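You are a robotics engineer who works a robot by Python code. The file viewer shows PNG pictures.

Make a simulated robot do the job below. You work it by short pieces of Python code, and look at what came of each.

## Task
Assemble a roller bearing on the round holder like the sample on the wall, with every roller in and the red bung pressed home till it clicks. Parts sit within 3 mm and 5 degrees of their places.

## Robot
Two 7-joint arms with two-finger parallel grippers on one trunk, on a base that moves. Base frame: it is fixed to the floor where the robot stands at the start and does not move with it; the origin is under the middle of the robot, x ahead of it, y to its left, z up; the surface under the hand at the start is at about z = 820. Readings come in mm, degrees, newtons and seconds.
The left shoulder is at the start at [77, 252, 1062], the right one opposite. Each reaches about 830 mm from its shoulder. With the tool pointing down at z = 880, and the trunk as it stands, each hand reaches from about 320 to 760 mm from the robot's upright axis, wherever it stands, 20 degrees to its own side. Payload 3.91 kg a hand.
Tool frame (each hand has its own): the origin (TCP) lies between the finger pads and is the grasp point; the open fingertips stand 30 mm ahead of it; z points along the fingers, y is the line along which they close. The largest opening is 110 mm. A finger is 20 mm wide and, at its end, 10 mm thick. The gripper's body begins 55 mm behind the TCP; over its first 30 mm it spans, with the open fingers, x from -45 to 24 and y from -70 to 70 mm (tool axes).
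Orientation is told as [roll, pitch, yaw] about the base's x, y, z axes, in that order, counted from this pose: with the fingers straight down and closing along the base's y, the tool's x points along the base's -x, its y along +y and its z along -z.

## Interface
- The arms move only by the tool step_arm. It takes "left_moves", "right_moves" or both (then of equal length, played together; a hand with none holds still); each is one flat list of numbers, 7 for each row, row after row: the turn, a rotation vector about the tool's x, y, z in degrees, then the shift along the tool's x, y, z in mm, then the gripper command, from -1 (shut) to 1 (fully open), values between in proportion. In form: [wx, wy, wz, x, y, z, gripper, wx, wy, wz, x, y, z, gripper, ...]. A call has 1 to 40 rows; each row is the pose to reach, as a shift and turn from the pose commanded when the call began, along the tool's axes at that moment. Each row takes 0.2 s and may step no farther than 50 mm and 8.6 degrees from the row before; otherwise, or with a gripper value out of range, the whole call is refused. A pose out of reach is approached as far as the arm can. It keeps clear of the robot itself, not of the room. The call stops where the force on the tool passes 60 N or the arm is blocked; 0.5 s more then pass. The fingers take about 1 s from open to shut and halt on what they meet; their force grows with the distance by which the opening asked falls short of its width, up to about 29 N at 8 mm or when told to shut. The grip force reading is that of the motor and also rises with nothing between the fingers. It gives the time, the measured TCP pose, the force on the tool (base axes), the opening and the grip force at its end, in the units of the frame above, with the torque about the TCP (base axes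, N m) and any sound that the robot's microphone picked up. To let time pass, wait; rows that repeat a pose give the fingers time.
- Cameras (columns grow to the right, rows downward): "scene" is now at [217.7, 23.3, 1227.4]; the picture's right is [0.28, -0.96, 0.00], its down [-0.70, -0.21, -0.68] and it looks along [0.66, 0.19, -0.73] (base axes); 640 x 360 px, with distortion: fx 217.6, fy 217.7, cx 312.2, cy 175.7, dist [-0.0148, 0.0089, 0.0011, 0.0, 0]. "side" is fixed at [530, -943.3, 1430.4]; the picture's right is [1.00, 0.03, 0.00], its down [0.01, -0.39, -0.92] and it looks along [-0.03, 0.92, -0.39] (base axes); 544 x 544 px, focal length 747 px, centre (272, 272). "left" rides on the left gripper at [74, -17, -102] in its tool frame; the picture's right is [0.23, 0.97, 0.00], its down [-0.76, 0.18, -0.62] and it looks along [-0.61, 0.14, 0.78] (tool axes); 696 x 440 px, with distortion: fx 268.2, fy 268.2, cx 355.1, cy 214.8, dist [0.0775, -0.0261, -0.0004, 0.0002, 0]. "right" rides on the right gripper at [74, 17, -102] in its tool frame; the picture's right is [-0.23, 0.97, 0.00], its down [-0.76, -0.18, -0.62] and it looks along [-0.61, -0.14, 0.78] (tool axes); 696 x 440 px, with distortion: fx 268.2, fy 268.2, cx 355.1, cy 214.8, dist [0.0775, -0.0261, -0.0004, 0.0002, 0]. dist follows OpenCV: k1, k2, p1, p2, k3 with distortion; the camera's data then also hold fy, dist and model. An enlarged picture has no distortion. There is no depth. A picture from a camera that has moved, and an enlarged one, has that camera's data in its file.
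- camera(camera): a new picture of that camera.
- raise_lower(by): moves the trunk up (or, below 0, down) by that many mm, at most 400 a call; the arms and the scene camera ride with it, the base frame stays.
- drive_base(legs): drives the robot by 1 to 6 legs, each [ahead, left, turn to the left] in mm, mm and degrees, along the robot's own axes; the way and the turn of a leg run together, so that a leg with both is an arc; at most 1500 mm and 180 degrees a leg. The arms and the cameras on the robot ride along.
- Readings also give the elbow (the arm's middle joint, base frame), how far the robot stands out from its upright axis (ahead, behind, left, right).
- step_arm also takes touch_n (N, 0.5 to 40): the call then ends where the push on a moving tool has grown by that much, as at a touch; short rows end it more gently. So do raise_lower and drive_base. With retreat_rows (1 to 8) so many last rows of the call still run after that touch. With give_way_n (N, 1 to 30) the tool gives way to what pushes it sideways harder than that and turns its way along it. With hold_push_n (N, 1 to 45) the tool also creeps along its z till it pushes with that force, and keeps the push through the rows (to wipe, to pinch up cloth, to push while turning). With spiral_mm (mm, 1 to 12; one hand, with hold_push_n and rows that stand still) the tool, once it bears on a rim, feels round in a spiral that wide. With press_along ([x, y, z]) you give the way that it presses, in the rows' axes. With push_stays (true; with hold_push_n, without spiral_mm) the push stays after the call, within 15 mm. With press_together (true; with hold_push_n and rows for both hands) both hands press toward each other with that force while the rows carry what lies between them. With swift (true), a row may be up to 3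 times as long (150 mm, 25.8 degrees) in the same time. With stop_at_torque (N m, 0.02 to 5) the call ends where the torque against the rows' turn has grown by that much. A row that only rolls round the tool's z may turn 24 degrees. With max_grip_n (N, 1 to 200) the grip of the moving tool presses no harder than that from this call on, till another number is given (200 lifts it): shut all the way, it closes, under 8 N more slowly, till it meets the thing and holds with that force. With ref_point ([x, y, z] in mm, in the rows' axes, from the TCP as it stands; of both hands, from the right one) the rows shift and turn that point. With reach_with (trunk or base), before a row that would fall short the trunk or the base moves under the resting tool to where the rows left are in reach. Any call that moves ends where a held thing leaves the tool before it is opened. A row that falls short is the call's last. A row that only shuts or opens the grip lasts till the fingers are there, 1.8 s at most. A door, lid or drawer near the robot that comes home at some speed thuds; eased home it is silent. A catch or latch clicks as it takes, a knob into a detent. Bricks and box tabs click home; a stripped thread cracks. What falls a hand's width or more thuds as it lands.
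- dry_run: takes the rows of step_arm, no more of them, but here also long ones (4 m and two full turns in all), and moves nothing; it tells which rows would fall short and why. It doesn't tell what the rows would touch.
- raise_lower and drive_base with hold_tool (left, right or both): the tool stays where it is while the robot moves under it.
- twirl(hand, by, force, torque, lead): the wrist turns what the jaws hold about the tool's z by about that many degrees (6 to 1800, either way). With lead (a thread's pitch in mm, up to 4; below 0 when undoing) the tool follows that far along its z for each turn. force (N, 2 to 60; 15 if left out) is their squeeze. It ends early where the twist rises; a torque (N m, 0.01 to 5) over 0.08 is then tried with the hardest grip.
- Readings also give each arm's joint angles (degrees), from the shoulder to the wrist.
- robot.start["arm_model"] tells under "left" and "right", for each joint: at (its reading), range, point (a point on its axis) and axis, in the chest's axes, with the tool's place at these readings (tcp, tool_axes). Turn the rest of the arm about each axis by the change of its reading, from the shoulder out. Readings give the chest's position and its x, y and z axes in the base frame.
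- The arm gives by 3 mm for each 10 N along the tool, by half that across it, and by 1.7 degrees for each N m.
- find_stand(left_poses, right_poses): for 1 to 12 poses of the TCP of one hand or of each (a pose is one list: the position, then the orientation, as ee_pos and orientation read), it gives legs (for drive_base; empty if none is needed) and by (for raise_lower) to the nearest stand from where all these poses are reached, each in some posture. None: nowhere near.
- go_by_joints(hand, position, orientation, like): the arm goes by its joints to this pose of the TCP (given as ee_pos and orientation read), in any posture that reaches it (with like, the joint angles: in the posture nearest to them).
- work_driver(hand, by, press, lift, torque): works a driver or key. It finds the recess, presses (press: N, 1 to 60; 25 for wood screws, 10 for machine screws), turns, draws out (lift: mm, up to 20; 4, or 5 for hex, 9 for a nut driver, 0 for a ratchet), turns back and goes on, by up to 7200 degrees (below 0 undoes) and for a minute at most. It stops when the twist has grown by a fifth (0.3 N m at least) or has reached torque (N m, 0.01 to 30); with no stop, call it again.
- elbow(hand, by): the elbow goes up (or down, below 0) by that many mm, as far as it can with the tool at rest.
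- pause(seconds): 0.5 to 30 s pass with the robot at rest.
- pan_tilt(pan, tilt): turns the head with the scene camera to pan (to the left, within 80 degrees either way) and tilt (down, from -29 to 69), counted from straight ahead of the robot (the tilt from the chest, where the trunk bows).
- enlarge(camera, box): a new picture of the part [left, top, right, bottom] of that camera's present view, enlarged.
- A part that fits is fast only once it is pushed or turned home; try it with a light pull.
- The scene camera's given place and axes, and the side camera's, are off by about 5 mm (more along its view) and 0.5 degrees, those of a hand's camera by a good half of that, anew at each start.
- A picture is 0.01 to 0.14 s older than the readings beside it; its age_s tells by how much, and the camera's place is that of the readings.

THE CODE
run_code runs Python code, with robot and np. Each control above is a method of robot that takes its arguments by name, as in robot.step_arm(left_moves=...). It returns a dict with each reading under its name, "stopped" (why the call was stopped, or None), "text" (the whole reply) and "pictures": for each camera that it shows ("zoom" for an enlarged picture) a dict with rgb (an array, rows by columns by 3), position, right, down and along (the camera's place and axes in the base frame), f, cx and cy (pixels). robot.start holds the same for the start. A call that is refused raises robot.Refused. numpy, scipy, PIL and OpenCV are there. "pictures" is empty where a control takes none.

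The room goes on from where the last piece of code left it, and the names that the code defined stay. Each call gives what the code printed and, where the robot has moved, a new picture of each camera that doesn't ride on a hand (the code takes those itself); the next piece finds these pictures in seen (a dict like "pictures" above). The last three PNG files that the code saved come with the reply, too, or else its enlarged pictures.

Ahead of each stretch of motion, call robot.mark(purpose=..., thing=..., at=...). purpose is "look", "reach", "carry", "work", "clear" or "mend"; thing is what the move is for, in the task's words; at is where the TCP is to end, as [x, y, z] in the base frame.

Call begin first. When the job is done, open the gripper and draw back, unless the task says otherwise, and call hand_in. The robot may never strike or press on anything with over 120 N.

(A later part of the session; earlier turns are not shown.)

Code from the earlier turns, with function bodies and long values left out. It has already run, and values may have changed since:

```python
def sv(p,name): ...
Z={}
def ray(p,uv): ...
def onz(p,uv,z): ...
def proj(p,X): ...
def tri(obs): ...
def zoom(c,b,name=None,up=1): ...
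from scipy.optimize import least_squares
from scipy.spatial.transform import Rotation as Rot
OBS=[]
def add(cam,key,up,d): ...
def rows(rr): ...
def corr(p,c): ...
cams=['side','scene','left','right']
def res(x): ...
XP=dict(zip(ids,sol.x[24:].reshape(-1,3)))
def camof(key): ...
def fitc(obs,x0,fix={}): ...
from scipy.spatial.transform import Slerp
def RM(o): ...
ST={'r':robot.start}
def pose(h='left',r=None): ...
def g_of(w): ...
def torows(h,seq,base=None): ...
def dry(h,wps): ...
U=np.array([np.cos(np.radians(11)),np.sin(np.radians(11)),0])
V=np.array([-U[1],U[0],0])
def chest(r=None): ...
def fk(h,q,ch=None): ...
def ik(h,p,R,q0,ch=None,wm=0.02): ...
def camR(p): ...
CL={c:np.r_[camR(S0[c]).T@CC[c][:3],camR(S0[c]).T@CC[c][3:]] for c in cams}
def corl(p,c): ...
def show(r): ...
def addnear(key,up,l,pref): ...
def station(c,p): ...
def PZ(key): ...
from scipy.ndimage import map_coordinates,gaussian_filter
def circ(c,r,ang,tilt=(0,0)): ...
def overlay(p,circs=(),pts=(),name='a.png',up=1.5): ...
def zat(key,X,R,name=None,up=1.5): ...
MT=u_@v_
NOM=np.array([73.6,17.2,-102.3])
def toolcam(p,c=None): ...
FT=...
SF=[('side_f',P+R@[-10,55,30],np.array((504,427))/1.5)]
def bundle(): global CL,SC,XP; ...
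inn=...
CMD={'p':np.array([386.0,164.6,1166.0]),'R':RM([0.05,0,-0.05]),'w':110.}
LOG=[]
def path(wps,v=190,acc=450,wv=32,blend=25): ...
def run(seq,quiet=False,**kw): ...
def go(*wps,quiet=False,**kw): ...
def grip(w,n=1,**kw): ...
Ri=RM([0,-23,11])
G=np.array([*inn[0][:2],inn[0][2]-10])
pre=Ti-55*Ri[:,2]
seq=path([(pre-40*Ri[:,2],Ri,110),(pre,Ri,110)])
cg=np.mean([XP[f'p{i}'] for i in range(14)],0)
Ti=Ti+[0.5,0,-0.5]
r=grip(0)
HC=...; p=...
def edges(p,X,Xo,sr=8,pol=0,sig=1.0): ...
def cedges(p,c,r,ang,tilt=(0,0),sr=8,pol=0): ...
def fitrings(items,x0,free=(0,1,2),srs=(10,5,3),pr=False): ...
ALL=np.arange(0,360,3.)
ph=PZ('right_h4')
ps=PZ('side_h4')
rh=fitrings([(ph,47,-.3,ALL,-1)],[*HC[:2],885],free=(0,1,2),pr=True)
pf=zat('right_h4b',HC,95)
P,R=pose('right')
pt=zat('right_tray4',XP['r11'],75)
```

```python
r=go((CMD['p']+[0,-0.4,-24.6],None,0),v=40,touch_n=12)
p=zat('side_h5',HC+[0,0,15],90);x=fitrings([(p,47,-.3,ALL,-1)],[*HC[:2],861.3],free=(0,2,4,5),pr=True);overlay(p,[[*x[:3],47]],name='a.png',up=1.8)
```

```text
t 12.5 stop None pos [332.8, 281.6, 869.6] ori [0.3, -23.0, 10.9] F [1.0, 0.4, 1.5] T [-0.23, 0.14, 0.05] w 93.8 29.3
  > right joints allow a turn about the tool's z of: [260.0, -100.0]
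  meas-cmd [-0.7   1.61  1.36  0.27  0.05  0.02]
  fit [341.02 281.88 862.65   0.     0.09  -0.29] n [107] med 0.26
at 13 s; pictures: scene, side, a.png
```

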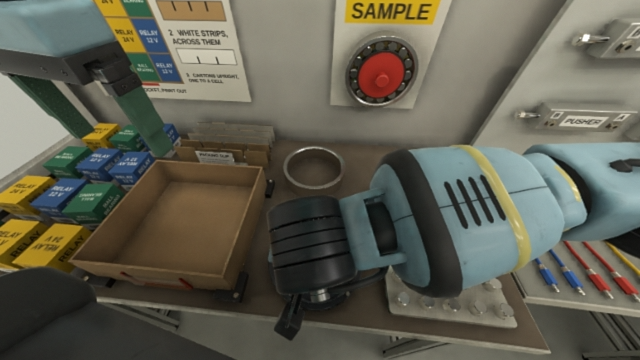

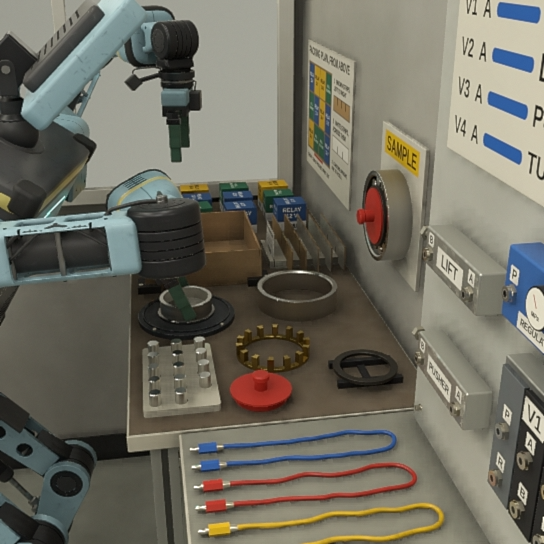

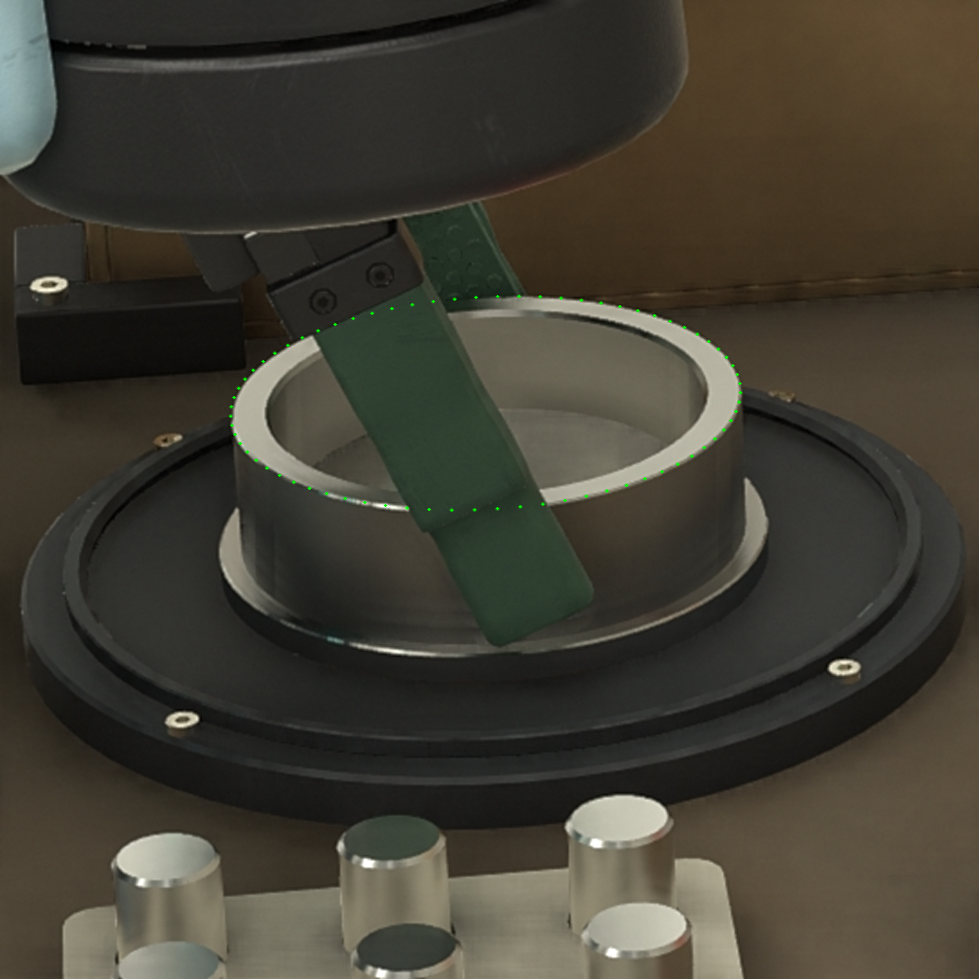

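```python
addnear('right_tray4',1.5,[(268,385),(461,495),(310,529),(94,430),(169,561)],'r')
addnear('right_h4b',1.5,[(118,139)],'s')
bundle()
HC=np.mean([XP[f's{i}'] for i in range(4)],0);cg=np.mean([XP[f'p{i}'] for i in range(14)],0)
print(np.array(LOG)[:,3:].mean(0))
CMD['p']=CMD['p']+[0,1.2,0]
robot.mark(purpose='clear',thing='inner ring',at=list(CMD['p']+[0,0,50]))
grip(108,quiet=True)
Tc=np.array([cg[0],cg[1],cg[2]-16+30])+34*U
robot.mark(purpose='reach',thing='cage',at=list(Tc))
go((CMD['p']+[3,0,55],[0,-20,11],110,120),(Tc+[-10,8,65],[0,0,11],110),(Tc+[0,0,30],None,110,100))
p=zat('right_cage5',cg,66);overlay(p,[],[XP[k] for k in XP],name='a.png')
p=PZ('right_cage3');overlay(p,[],[XP[k] for k in XP],name='b.png')
```

```text
right_tray4 [12. 10. 12. 12. 12.]
right_h4b [10.]
rms 0.8 max 3.5
{'side': array([ 2.36, -2.63, -6.41, -0.06,  0.08,  0.16]), 'scene': array([-0.1 , -1.39,  2.  ,  0.03, -0.14, -0.02]), 'left': array([-0.36, -0.87,  3.04, -0.11, -0.26, -0.15]), 'right': array([-0.13,  1.1 ,  1.07, -0.06,  0.05, -0.12])}
sd right [0.31 0.31 0.36 0.09 0.09 0.08] pt [0.48 0.46 0.71]
holder [341.31 282.75 830.43] cage [503.72 149.15 842.55] r12 [359.03  61.64 848.27]
[-0.15  1.52  0.09  0.18  0.14  0.01]
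t 16.3 stop None pos [537.4, 155.4, 885.9] ori [0.1, -0.2, 11.0] F [0.2, -0.1, -0.2] T [-0.01, -0.06, 0.03] w 107.8 0.0
  > right joints allow a turn about the tool's z of: [300.0, -40.0]
  meas-cmd [ 0.3  -0.24 -0.65  0.14 -0.18  0.  ]
at 16 s; pictures: scene, side, a.png, b.png
```

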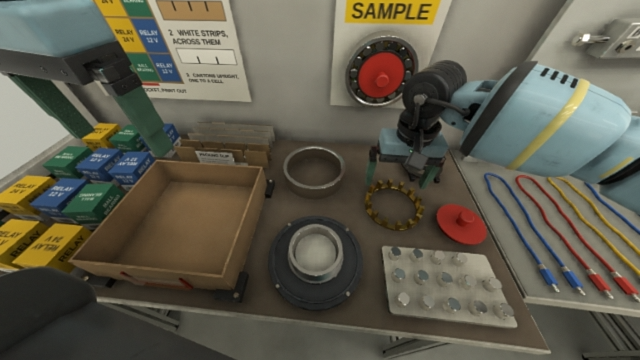

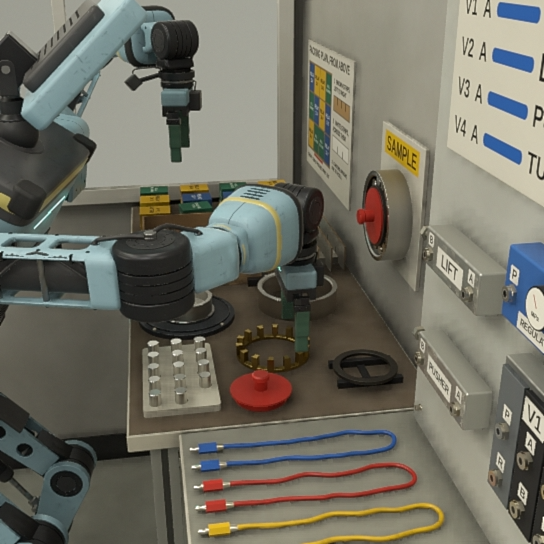

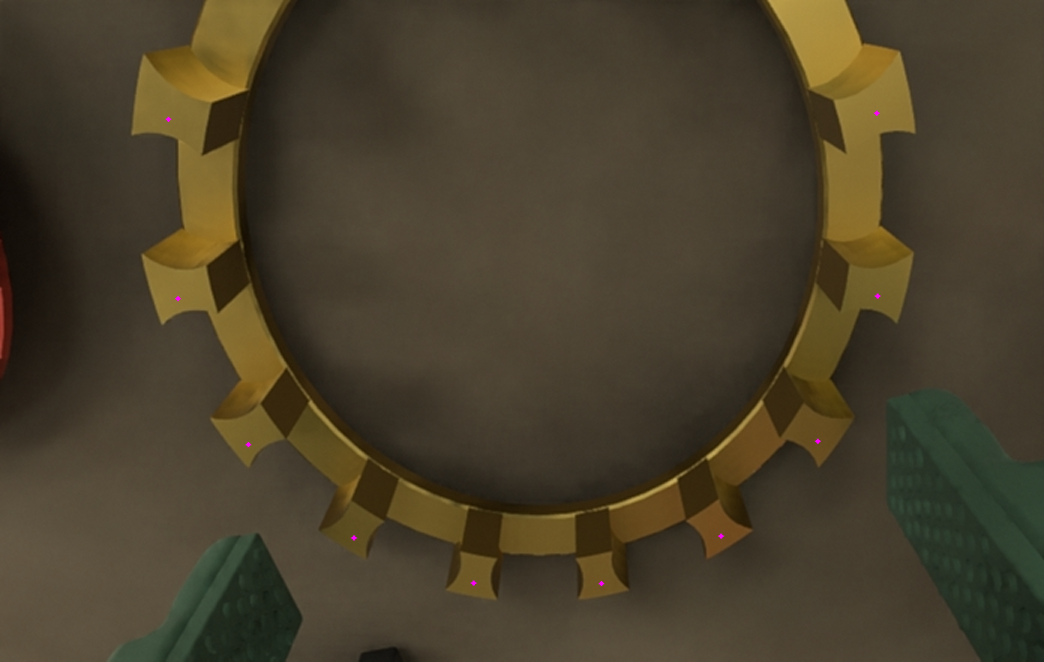

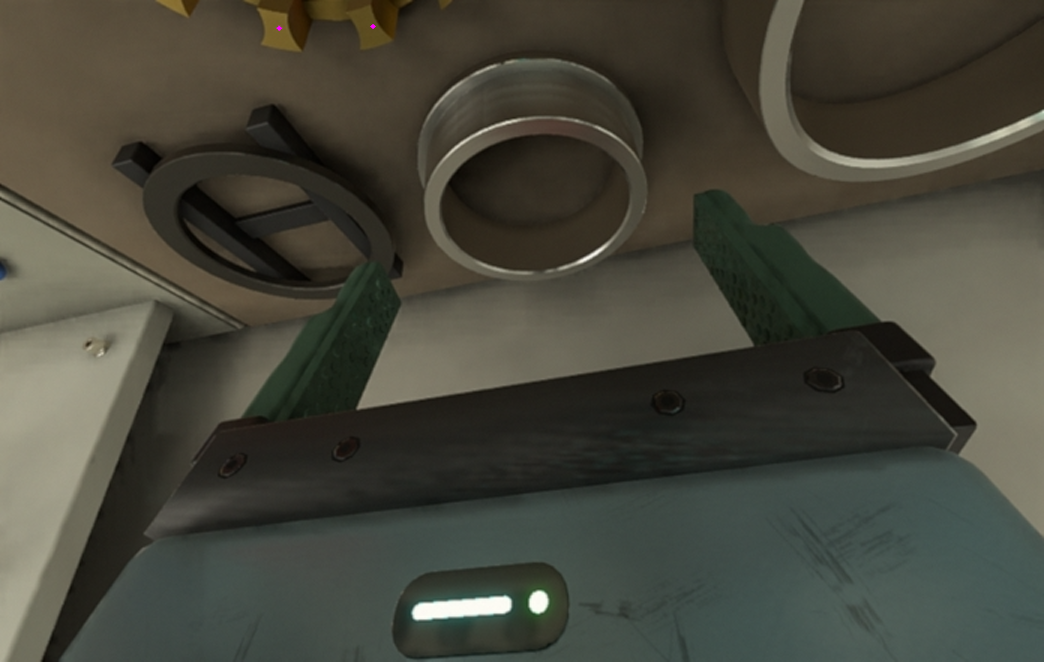

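```python
def handcam(p,P=None,R=None):
    P=CMD['p'] if P is None else P;R=CMD['R'] if R is None else R
    q=toolcam(p);q['position']=P+R@q['position']
    for a in('right','down','along'): q[a]=R@q[a]
    return q
SH=np.array([51.3,61.1,56.25,9.6]) # inner, outer, pitch radius, pocket radius
def cagepts(x,sh,ks,eps=0):
    """x=[x,y,ztop,phi,tx,ty]"""
    ri,ro,rp,rk=sh;h=np.pi/14;o=[]
    t=np.array([-.6,-.2,.2,.6])+eps
    o+=[np.c_[ri+0*t,t*3.3],np.c_[ro+0*t,t*5]]
    rr=(ri+ro)/2+(np.array([-.7,-.35,0,.35,.7])+eps)*4.9
    w=rp*np.sin(h)-np.sqrt(rk**2-(rr-rp*np.cos(h))**2)
    o+=[np.c_[rr,w],np.c_[rr,-w]];o=np.vstack(o);Pp=[]
    for k in ks:
        a=np.radians(x[3])+2*h*k;Pp.append(np.c_[o[:,0]*np.cos(a)-o[:,1]*np.sin(a),o[:,0]*np.sin(a)+o[:,1]*np.cos(a),0*o[:,0]])
    return np.array(x[:3])+Rot.from_rotvec(np.radians([x[4],x[5],0])).apply(np.vstack(Pp))
def fitcage(views,x0,free=(0,1,2,3),srs=(9,5,3),pr=True):
    x=np.r_[np.array(x0,float),np.zeros(6-len(x0)),SH];free=list(free)
    for sr in srs:
        E=[]
        for p,ks in views:
            X=cagepts(x,x[6:],ks);tg=proj(p,cagepts(x,x[6:],ks,.01))-proj(p,X)
            E.append(edges(p,X,np.c_[tg[:,1],-tg[:,0]],sr))
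        def f(v):
            y=x.copy();y[free]=v
            return np.concatenate([((proj(p,cagepts(y,y[6:],ks))-e)*n).sum(1)[ok] for (p,ks),(e,n,ok) in zip(views,E)])
        s=least_squares(f,x[free],loss='cauchy',f_scale=max(.6,sr/5));x[free]=s.x
    if pr: print('  cage',x,'n',len(s.fun),'med',np.median(np.abs(s.fun)).round(2))
    return x
ph=handcam(Z['right_cage5'])
x=fitcage([(ph,range(0,8))],[*(cg+[-.5,0,0]),-91.9])
x=fitcage([(ph,range(0,8))],x[:6],free=(0,1,2,3,6,7,9),srs=(3,2))
fitcage([(PZ('right_cage2'),range(14)),(PZ('side_cage'),range(14)),(PZ('sc_cage'),range(14)),(PZ('right_cage'),range(14))],[*cg,-91.9],free=(0,1,2,3,6,7,8,9),srs=(4,2))
fitcage([(ph,range(0,8))],x[:6],free=(0,1,2,3,4,5,6,7,9),srs=(3,2))
overlay(ph,[],cagepts(x,x[6:],range(0,8)),name='a.png')
print('base ring inner');fitrings([(ph,51.3,0,np.arange(-90,90,2.),0)],[x[0],x[1],x[2]-23],free=(3,),srs=(4,2),pr=True)
xc=x
```

```text
cage [502.5  150.19 843.28 -91.71   0.     0.    51.3   61.1   56.25   9.6 ] n 144 med 0.31
  cage [502.6  150.18 842.88 -91.86   0.     0.    51.41  61.34  56.25   9.38] n 144 med 0.1
code26:14: RuntimeWarning: invalid value encountered in sqrt
  w=rp*np.sin(h)-np.sqrt(rk**2-(rr-rp*np.cos(h))**2)
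  cage [503.8  149.19 842.61 -91.84   0.     0.    51.59  61.57  56.44   9.4 ] n 1002 med 0.26
  cage [502.6  150.14 842.7  -91.83   0.06  -0.26  51.44  61.37  56.25   9.38] n 144 med 0.08
base ring inner
  fit [502.6  150.18 819.88   0.05   0.     0.  ] n [89] med 0.11
at 16 s; pictures: a.png
```

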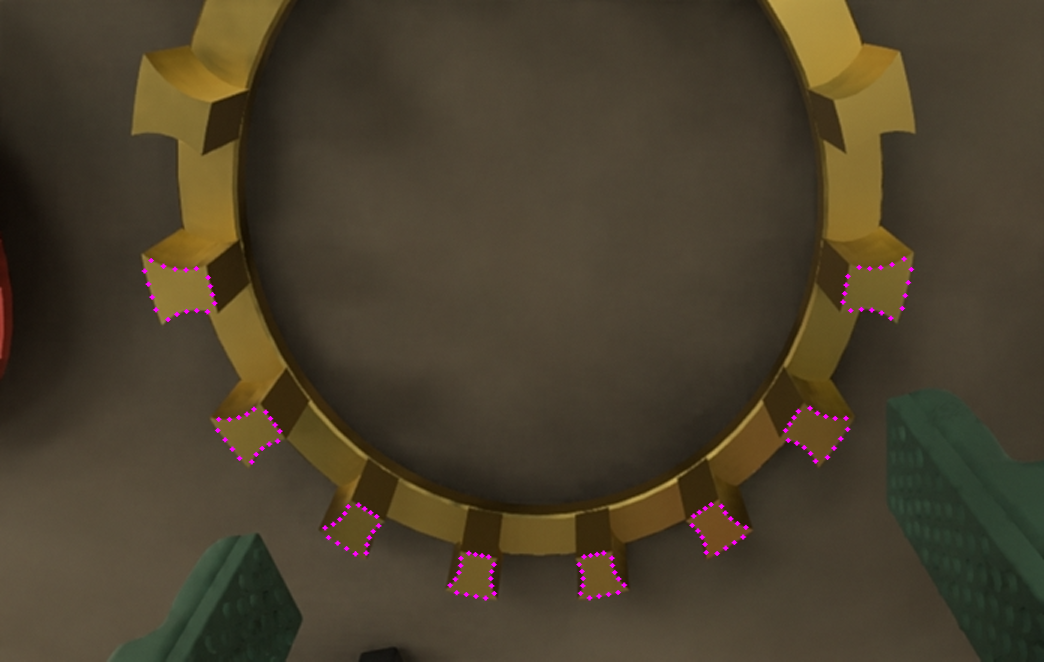

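```python
SH=np.array([51.5,61.45,56.35,9.39])
Tc=np.array([xc[0],xc[1],842.7-16+30])+34*U
go((Tc+[0,0,16],None,108),(Tc,None,108),v=70)
r=grip(0)
if 99<r['right_gripper_width']<105:
    Th=np.array([HC[0]-.5,HC[1]+.3,Tc[2]+9.8])+34*U
    robot.mark(purpose='carry',thing='cage',at=list(Th))
    go((Tc+[-3,3,62],None,0,100),(Th+[6,-5,62],None,0,170),(Th+[0,0,44],None,0,70),acc=350)
    zat('right_c6',HC+[0,0,50],72);ph=handcam(Z['right_c6'])
    c0=[*(CMD['p']-34*U+[0,0,-14]),-91.86]
    x=fitcage([(ph,[13,0,1,3,4,5,7,8])],c0,free=range(6),srs=(20,12,6,3))
    xi=fitrings([(ph,47,-.3,ALL,-1)],[*HC[:2],861.5],srs=(12,6,3),pr=True)
    overlay(ph,[[*xi[:3],47]],cagepts(x,SH,range(14)),name='a.png')
    zat('side_c6',HC+[0,0,30],90,'b.png',1.8)
```

```text
t 17.3 stop None pos [535.7, 156.3, 857.3] ori [0.1, -0.2, 10.9] F [-0.1, -0.7, -0.4] T [0.0, -0.01, -0.02] w 107.8 0.0
  > right joints allow a turn about the tool's z of: [300.0, -40.0]
  meas-cmd [-0.27 -0.36  0.6   0.14 -0.18 -0.1 ]
t 18.2 stop None pos [535.9, 156.2, 857.5] ori [0.0, -0.2, 10.9] F [0.9, -0.2, -1.0] T [0.01, -0.02, -0.01] w 101.6 28.8
  > right_mean force: [0.19, 0.0, -0.06]
  > right joints allow a turn about the tool's z of: [300.0, -40.0]
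  meas-cmd [-0.07 -0.46  0.8   0.04 -0.2  -0.1 ]
t 21.3 stop None pos [373.9, 289.9, 910.6] ori [0.0, -0.2, 10.9] F [0.4, 0.3, -3.0] T [-0.02, -0.1, 0.01] w 101.6 29.1
  > right joints allow a turn about the tool's z of: [270.0, -70.0]
  meas-cmd [-0.28  0.36  0.1   0.04 -0.2  -0.1 ]
  cage [340.5  282.7  896.21 -91.76  -0.    -0.2   51.5   61.45  56.35   9.39] n 142 med 0.08
  fit [340.7  281.96 860.95   0.     0.     0.  ] n [95] med 0.3
at 21 s; pictures: scene, side, a.png, b.png
```

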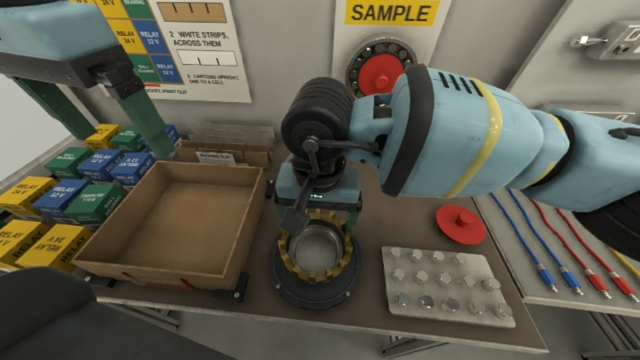

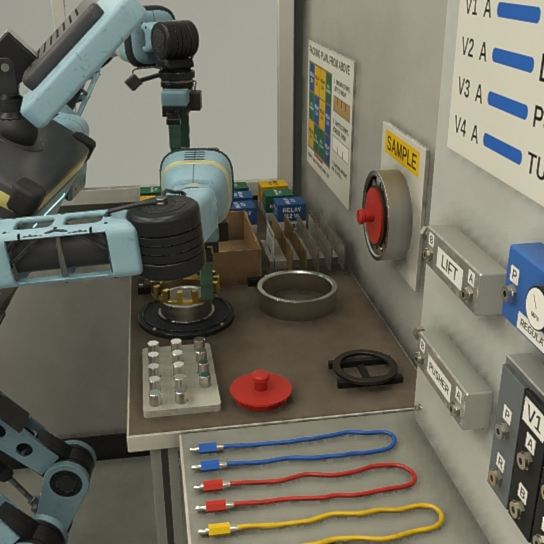

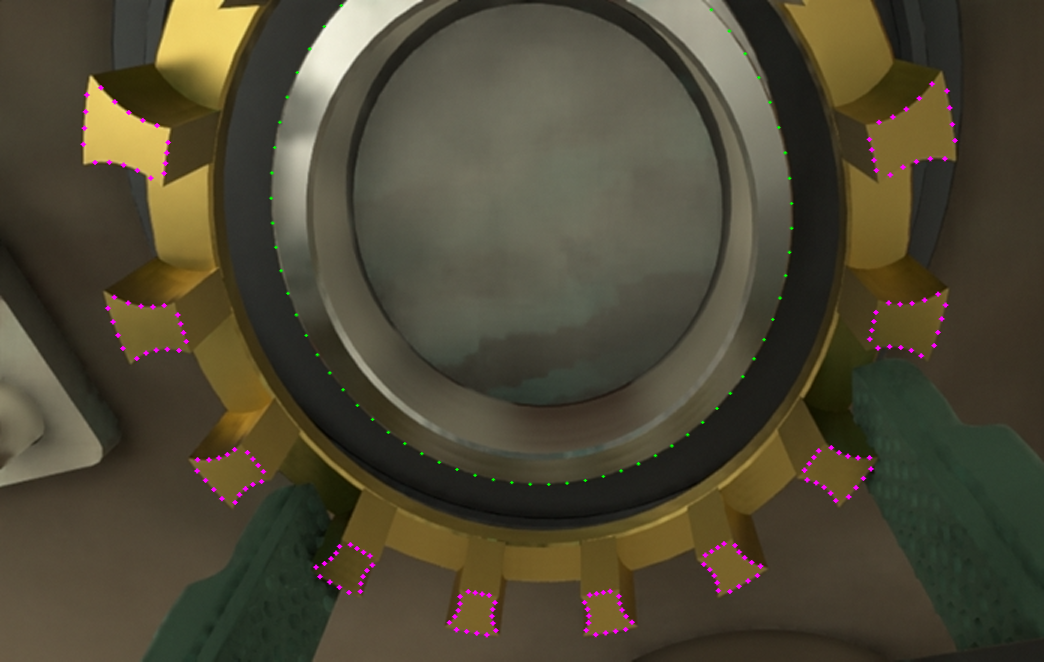

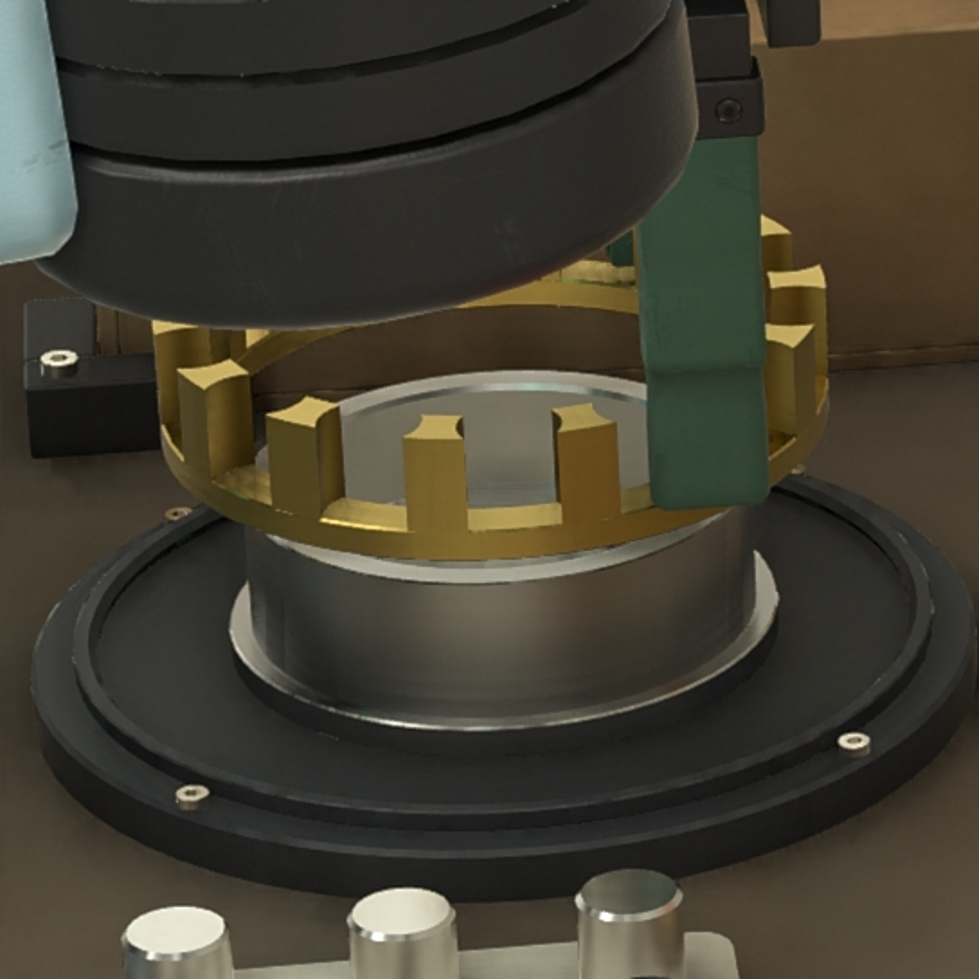

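```python
p0=CMD['p'].copy()
r=go((p0+[0,-0.7,-20],None,0),(p0+[0,-0.7,-44.2],None,0),v=50,touch_n=9)
zat('right_c7',HC+[0,0,25],72);ph=handcam(Z['right_c7'])
x=fitcage([(ph,[13,0,1,3,4,5,7,8])],[*(CMD['p']-34*U+[0,0,-14]),-91.86],free=range(6),srs=(20,12,6,3))
xi=fitrings([(ph,47,-.3,ALL,-1)],[*HC[:2],861.5],srs=(12,6,3),pr=True)
overlay(ph,[[*xi[:3],47]],cagepts(x,SH,range(14)),name='a.png')
p=zat('side_c7',HC+[0,0,20],90,'b.png',1.8)
```

```text
t 23.4 stop None pos [374.6, 288.9, 867.1] ori [0.0, -0.2, 10.9] F [0.1, 0.1, -2.9] T [0.03, -0.11, -0.06] w 101.6 28.8
  > right joints allow a turn about the tool's z of: [270.0, -70.0]
  meas-cmd [ 0.42  0.06  0.8   0.04 -0.2  -0.1 ]
  cage [340.52 282.   851.99 -91.76   0.02  -0.26  51.5   61.45  56.35   9.39] n 128 med 0.16
  fit [340.47 282.26 860.63   0.     0.     0.  ] n [98] med 0.28
at 23 s; pictures: scene, side, a.png, b.png
```

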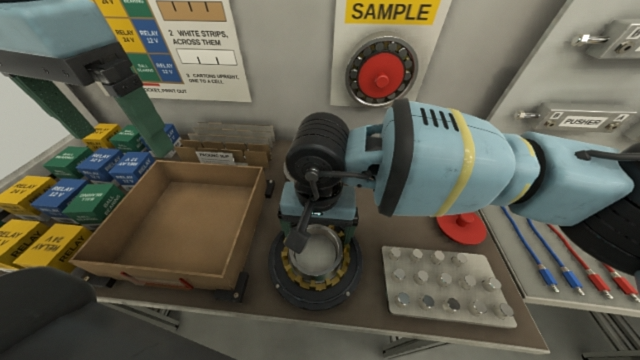

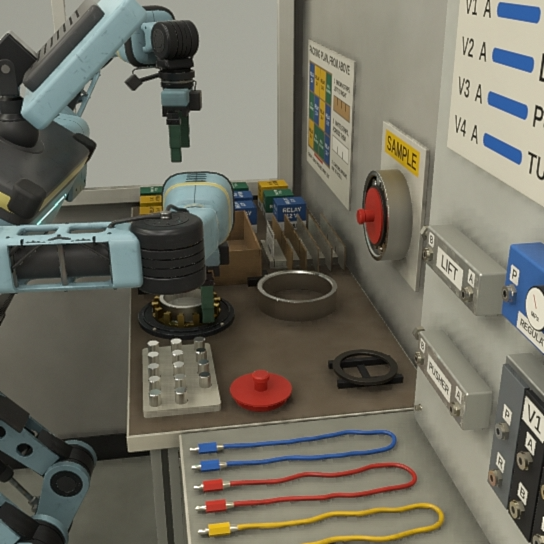

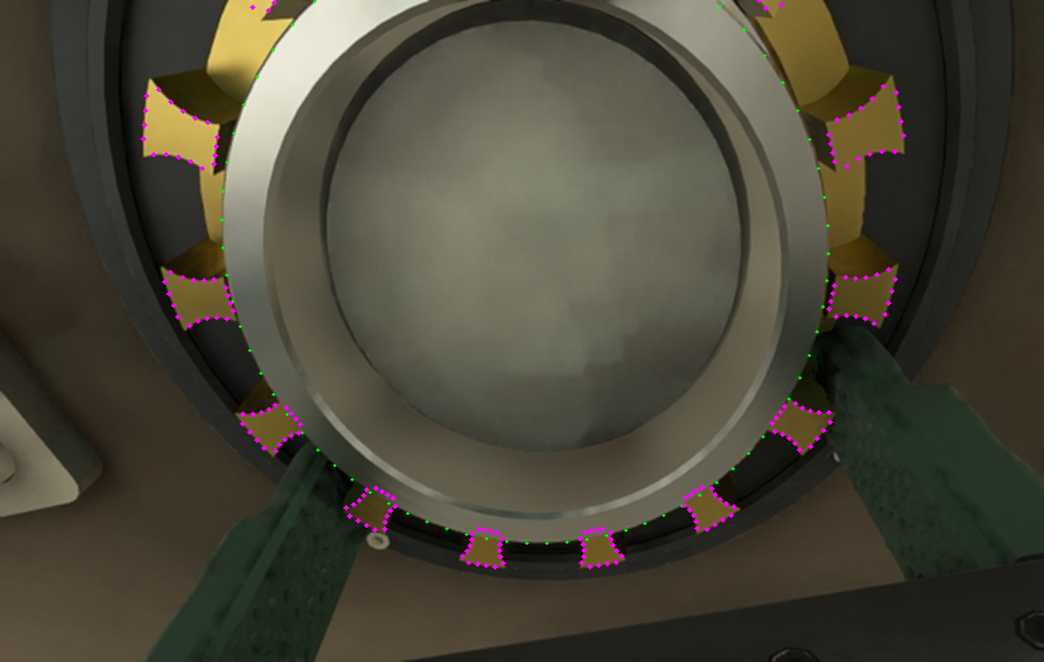

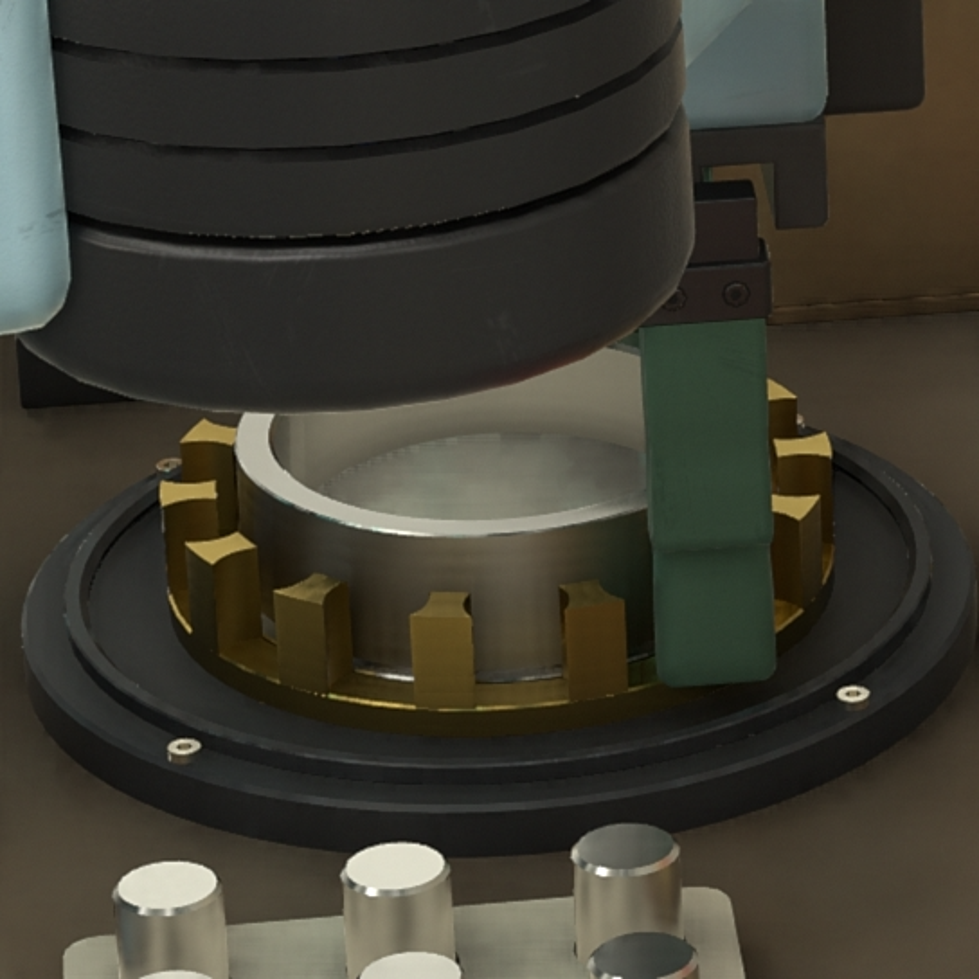

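```python
out=fitrings([(PZ('side_out'),75,-.3,ALL,0),(PZ('sc_out'),75,-.3,ALL,-1),(PZ('left_out'),75,-.3,ALL,-1),(PZ('right_out'),75,-.3,ALL,-1)],[544.5,345,857.5],free=(0,1,2,3),srs=(8,4,2),pr=True)
for r_,dz in [(67.5,0),(65.5,-2)]:
    fitrings([(PZ('sc_out'),r_,dz,np.arange(-20,110,2.),0),(PZ('left_out'),r_,dz,np.arange(-60,80,2.),0),(PZ('side_out'),r_,dz,np.arange(0,180,2.),0)],out[:3],free=(3,),srs=(3,2),pr=True)
print(ST['r']['left_ee_pos'],ST['r']['left_orientation'],ST['r']['chest position'])
CMR=CMD;CML={'p':np.array([309.3,512.6,1097.7]),'R':RM([-0.05,0,0]),'w':110.}
for yaw in (11,25,0):
    Vy=np.array([-np.sin(np.radians(yaw)),np.cos(np.radians(yaw)),0]);Ry=RM([0,0,yaw])
    cs=[[*out[:2],925],[*out[:2],875],[*out[:2],930],[*HC[:2],930],[*HC[:2],885]]
    r=robot.dry_run(right_moves=torows('right',[(np.array(c)-69.9*Vy,Ry,24) for c in cs],(CMR['p'],CMR['R'])),left_moves=torows('left',[(np.array(c)+69.9*Vy,Ry,24) for c in cs],(CML['p'],CML['R'])))
    print(yaw,r['text'])
Z['sc_box']=zoom('scene',[150,110,330,310],'a.png',1.8)
Z['side_box']=zoom('side',[180,190,360,330],'b.png',1.8)
```

```text
fit [544.9  344.78 857.76   0.23   0.     0.  ] n [111, 95, 118, 89] med 0.41
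  fit [544.9  344.78 857.76   0.39   0.     0.  ] n [64, 69, 86] med 0.34
  fit [544.9  344.78 857.76   0.19   0.     0.  ] n [65, 70, 90] med 0.28
[309.6, 513.6, 1097.5] [-0.1, 0.0, 0.0] [17.2, 213.5, 1073.0]
11 every row is in reach
25 right hand would fall short: row 3 (row 3: the arm would meet the robot's body; short by 18.0 mm and 0.0 degrees; another posture of the arm reaches the last pose; with reach_with the robot looks for a place from which the rows are in reach)
0 every row is in reach
at 23 s; pictures: scene, side, a.png, b.png
```

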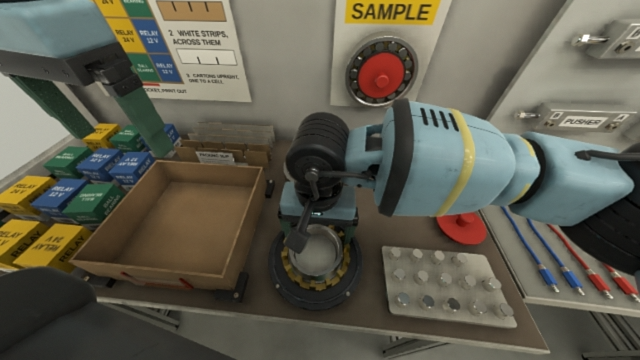

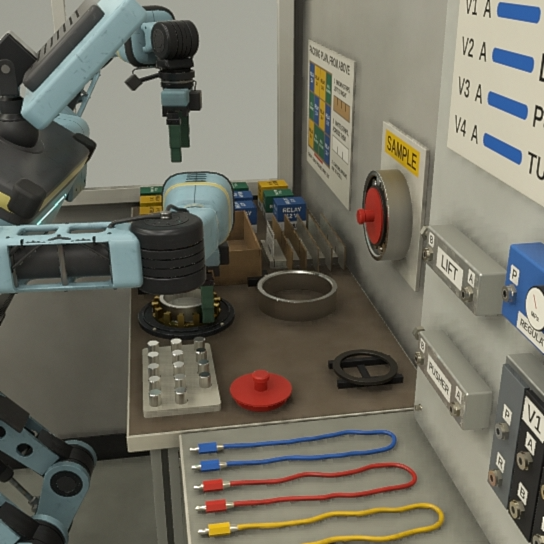

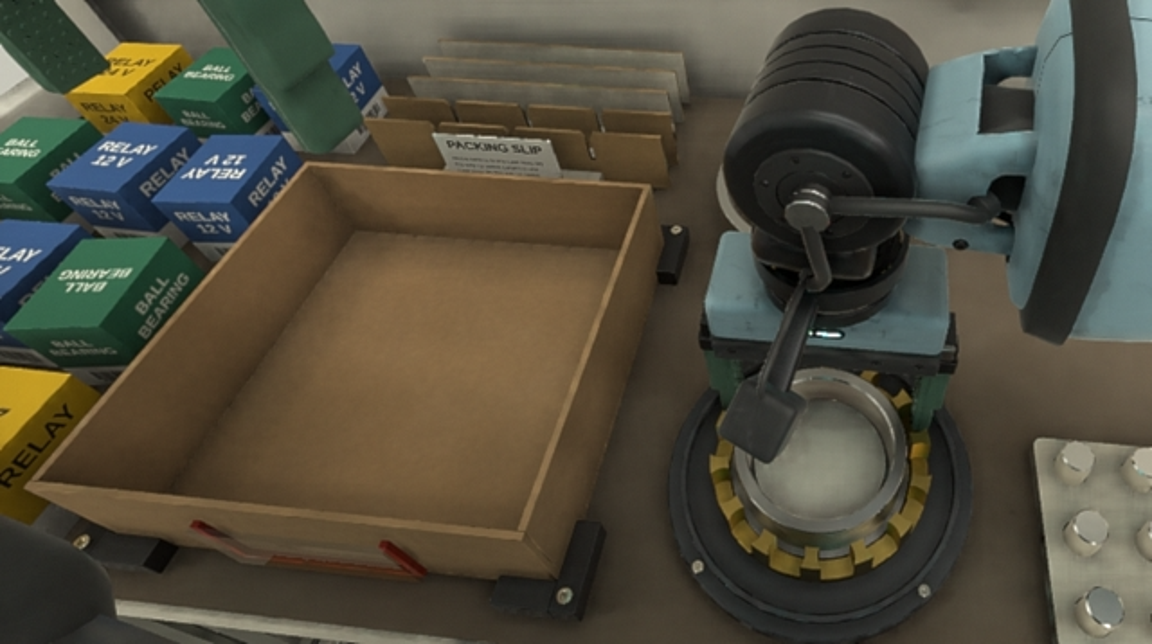

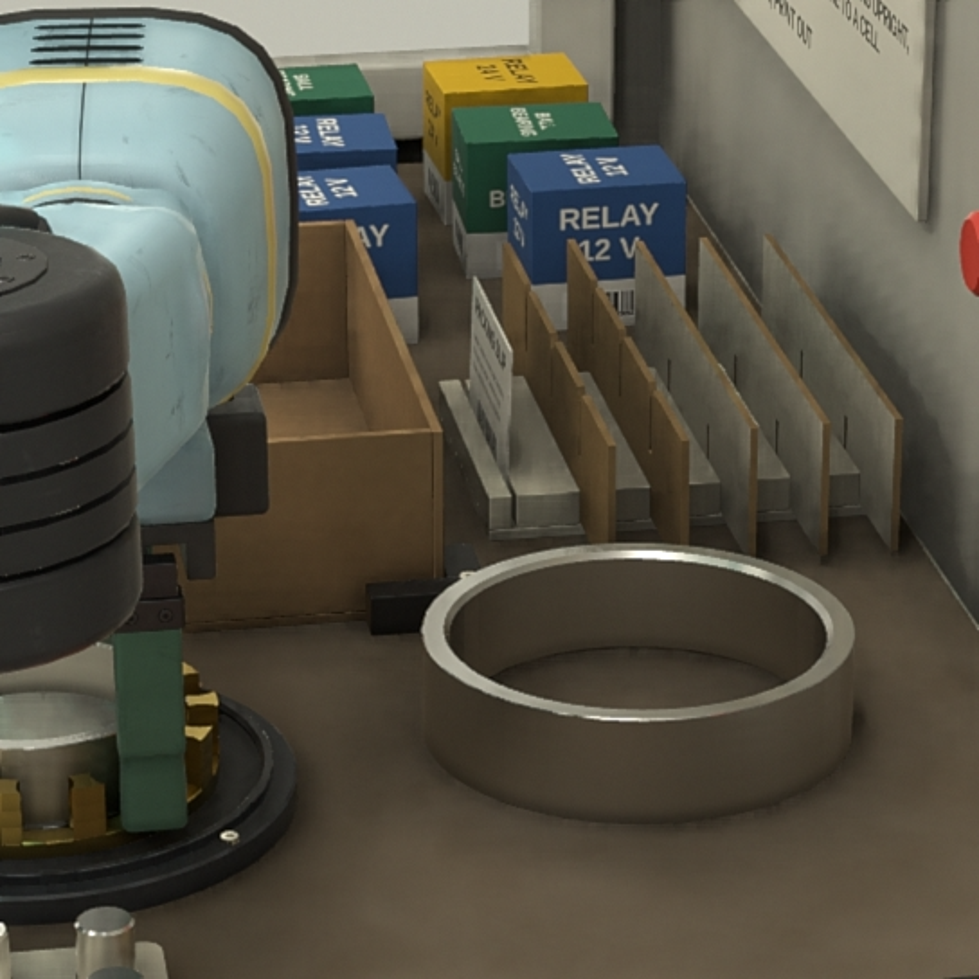

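```python
for a,b in [((655,185),(441,430)),((660,135),(612,443))]:
    X,e=tri([(PZ('sc_box'),np.array(a)/1.8),(PZ('side_box'),np.array(b)/1.8)]);print(X,e,'u,v',X@U,X@V)
print('holder u,v',HC@U,HC@V,'ring',out[:3]@U,out[:3]@V)
def pathfor(C,wps,**k):
    global CMD
    keep=CMD;CMD=C
    try: return path(wps,**k)
    finally: CMD=keep
def stretch(C,seq,n):
    if len(seq)==n: return seq
    s=[(C['p'],C['R'],C['w'])]+seq;t=np.linspace(0,1,len(s));tt=np.linspace(0,1,n+1)[1:]
    from scipy.interpolate import PchipInterpolator as PI
    Pp=PI(t,np.array([a[0] for a in s]))(tt);Rr=Slerp(t,Rot.from_matrix(np.array([a[1] for a in s])))(tt).as_matrix();W=np.interp(tt,t,[a[2] for a in s])
    return list(zip(Pp,Rr,W))
def rows2(sr,sl):
    n=max(len(sr),len(sl));sr=stretch(CMR,sr,n);sl=stretch(CML,sl,n)
    return dict(right_moves=torows('right',sr,(CMR['p'],CMR['R'])),left_moves=torows('left',sl,(CML['p'],CML['R'])))
def run2(sr,sl,**kw):
    r=show(robot.step_arm(**rows2(sr,sl),**kw))
    print('  L',r['left_ee_pos'],r['left_orientation'],'F',r['left_wrist_force'],'T',r['left_ft_torque'],'w',r['left_gripper_width'],r['left_finger_force'],r['left_joint angles'])
    for h,C,s in(('right',CMR,sr),('left',CML,sl)):
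        P,R=pose(h)
        if r['stopped']: C.update(p=P,R=R,w=s[-1][2])
        else: C.update(p=np.array(s[-1][0]),R=s[-1][1],w=s[-1][2]);print('  meas-cmd',h,P-C['p'])
    return r
for yaw in (0,5,11):
    Vy=np.array([-np.sin(np.radians(yaw)),np.cos(np.radians(yaw)),0]);Ry=RM([0,0,yaw])
    O=np.array([*out[:2],875.]);H=np.array([*HC[:2],885.])
    cs=[O+[0,0,50],O,O+[0,0,50]]+[O+(H-O)*t+[0,0,50] for t in np.linspace(.1,1,10)]+[H]
    a=pathfor(CMR,[(CMR['p']+[0,0,55],None,110),(cs[0]-69.9*Vy,Ry,24)]);b=pathfor(CML,[(cs[0]+69.9*Vy+[-10,0,50],Ry,24),(cs[0]+69.9*Vy,Ry,24)])
    n=max(len(a),len(b));a=stretch(CMR,a,n);b=stretch(CML,b,n)
    for hw in (69.9,66,62):
        print(yaw,hw,robot.dry_run(**rows2(a+[(c-hw*Vy,Ry,10) for c in cs],b+[(c+hw*Vy,Ry,10) for c in cs]))['text'])
```

```text
[472.4  437.68 894.13] [0.39, 0.39] u,v 547.2345154473967 339.5000448146247
[535.54 465.77 879.2 ] [0.43, 0.43] u,v 614.5770861633625 355.0251786713686
holder u,v 388.9864071707834 212.43457098249058 ring 600.6786112066693 234.4759536886939
0 69.9 every row is in reach
0 66 every row is in reach
0 62 every row is in reach
5 69.9 every row is in reach
5 66 every row is in reach
5 62 every row is in reach
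11 69.9 every row is in reach
11 66 every row is in reach
11 62 every row is in reach
at 23 s; pictures: scene, side
```

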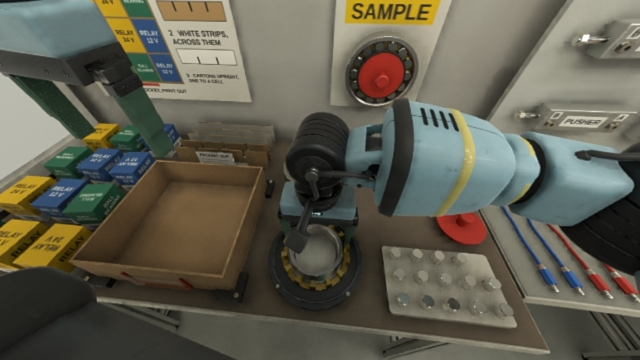

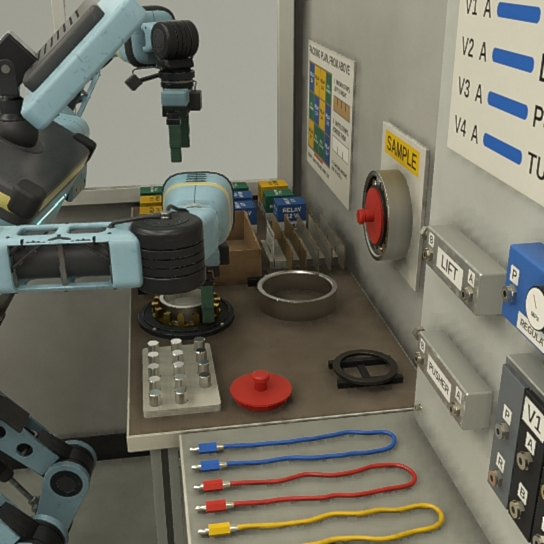

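```python
p0=CMD['p']+[0,0,-0.9]
run([(p0,CMD['R'],0)])
robot.mark(purpose='clear',thing='cage',at=list(p0+[0,0,45]))
grip(110,quiet=True)
yaw=5;Vy=np.array([-np.sin(np.radians(yaw)),np.cos(np.radians(yaw)),0]);Ry=RM([0,0,yaw])
O=np.array([*out[:2],875.])
robot.mark(purpose='reach',thing='outer ring',at=list(O-69.9*Vy))
a=pathfor(CMR,[(CMR['p']+[0,0,42],None,110,110),(CMR['p']+[25,0,62],None,100),(O+[-20,0,52]-69.9*Vy,Ry,30,150),(O+[0,0,30]-69.9*Vy,Ry,24,80)],blend=14)
b=pathfor(CML,[(O+69.9*Vy+[-10,0,75],Ry,24),(O+69.9*Vy+[0,0,30],Ry,24,100)])
run2(a,b)
for h,C in(('right',CMR),('left',CML)):
    zat(h+'_o8',out[:3],82);ph=PZ(h+'_o8')
    x=fitrings([(ph,75.1,-.3,ALL,-1)],out[:3],srs=(12,6,3),pr=True);overlay(ph,[[*x[:3],75.1]],name=h+'.png')
fitrings([(handcam(Z['right_o8']),75.1,-.3,ALL,-1)],out[:3],srs=(12,6,3),pr=True)
p=zat('sc_c8',HC+[0,0,20],75,'c.png',1.6)
```

```text
t 23.8 stop None pos [374.6, 288.9, 867.0] ori [0.0, -0.1, 10.9] F [-1.9, -0.7, 0.2] T [0.09, -0.08, 0.02] w 101.6 28.9
  > right joints allow a turn about the tool's z of: [270.0, -70.0]
  meas-cmd [ 0.42  0.06  1.6   0.02 -0.1  -0.1 ]
t 27.3 stop None pos [553.1, 275.2, 905.6] ori [-0.1, 0.1, 4.8] F [-0.7, 0.8, -0.2] T [0.01, -0.02, -0.04] w 25.6 0.1
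  > left joints allow a turn about the tool's z of: [220.0, -110.0]
  > right joints allow a turn about the tool's z of: [300.0, -40.0]
  L [539.0, 414.5, 905.7] [-0.1, 0.1, 4.9] F [0.5, 0.1, -0.3] T [0.0, -0.04, -0.03] w 24.6 0.1 [-41.5, 146.5, 70.8, 86.2, 104.4, -81.0, 54.2]
  meas-cmd right [2.11 0.05 0.6 ]
  meas-cmd left [0.19 0.08 0.7 ]
  fit [544.05 343.94 857.12   0.     0.     0.  ] n [76] med 0.2
  fit [545.02 343.56 857.38   0.     0.     0.  ] n [66] med 0.13
  fit [543.44 344.74 856.85   0.     0.     0.  ] n [74] med 0.28
at 27 s; pictures: scene, side, right.png, left.png, c.png
```

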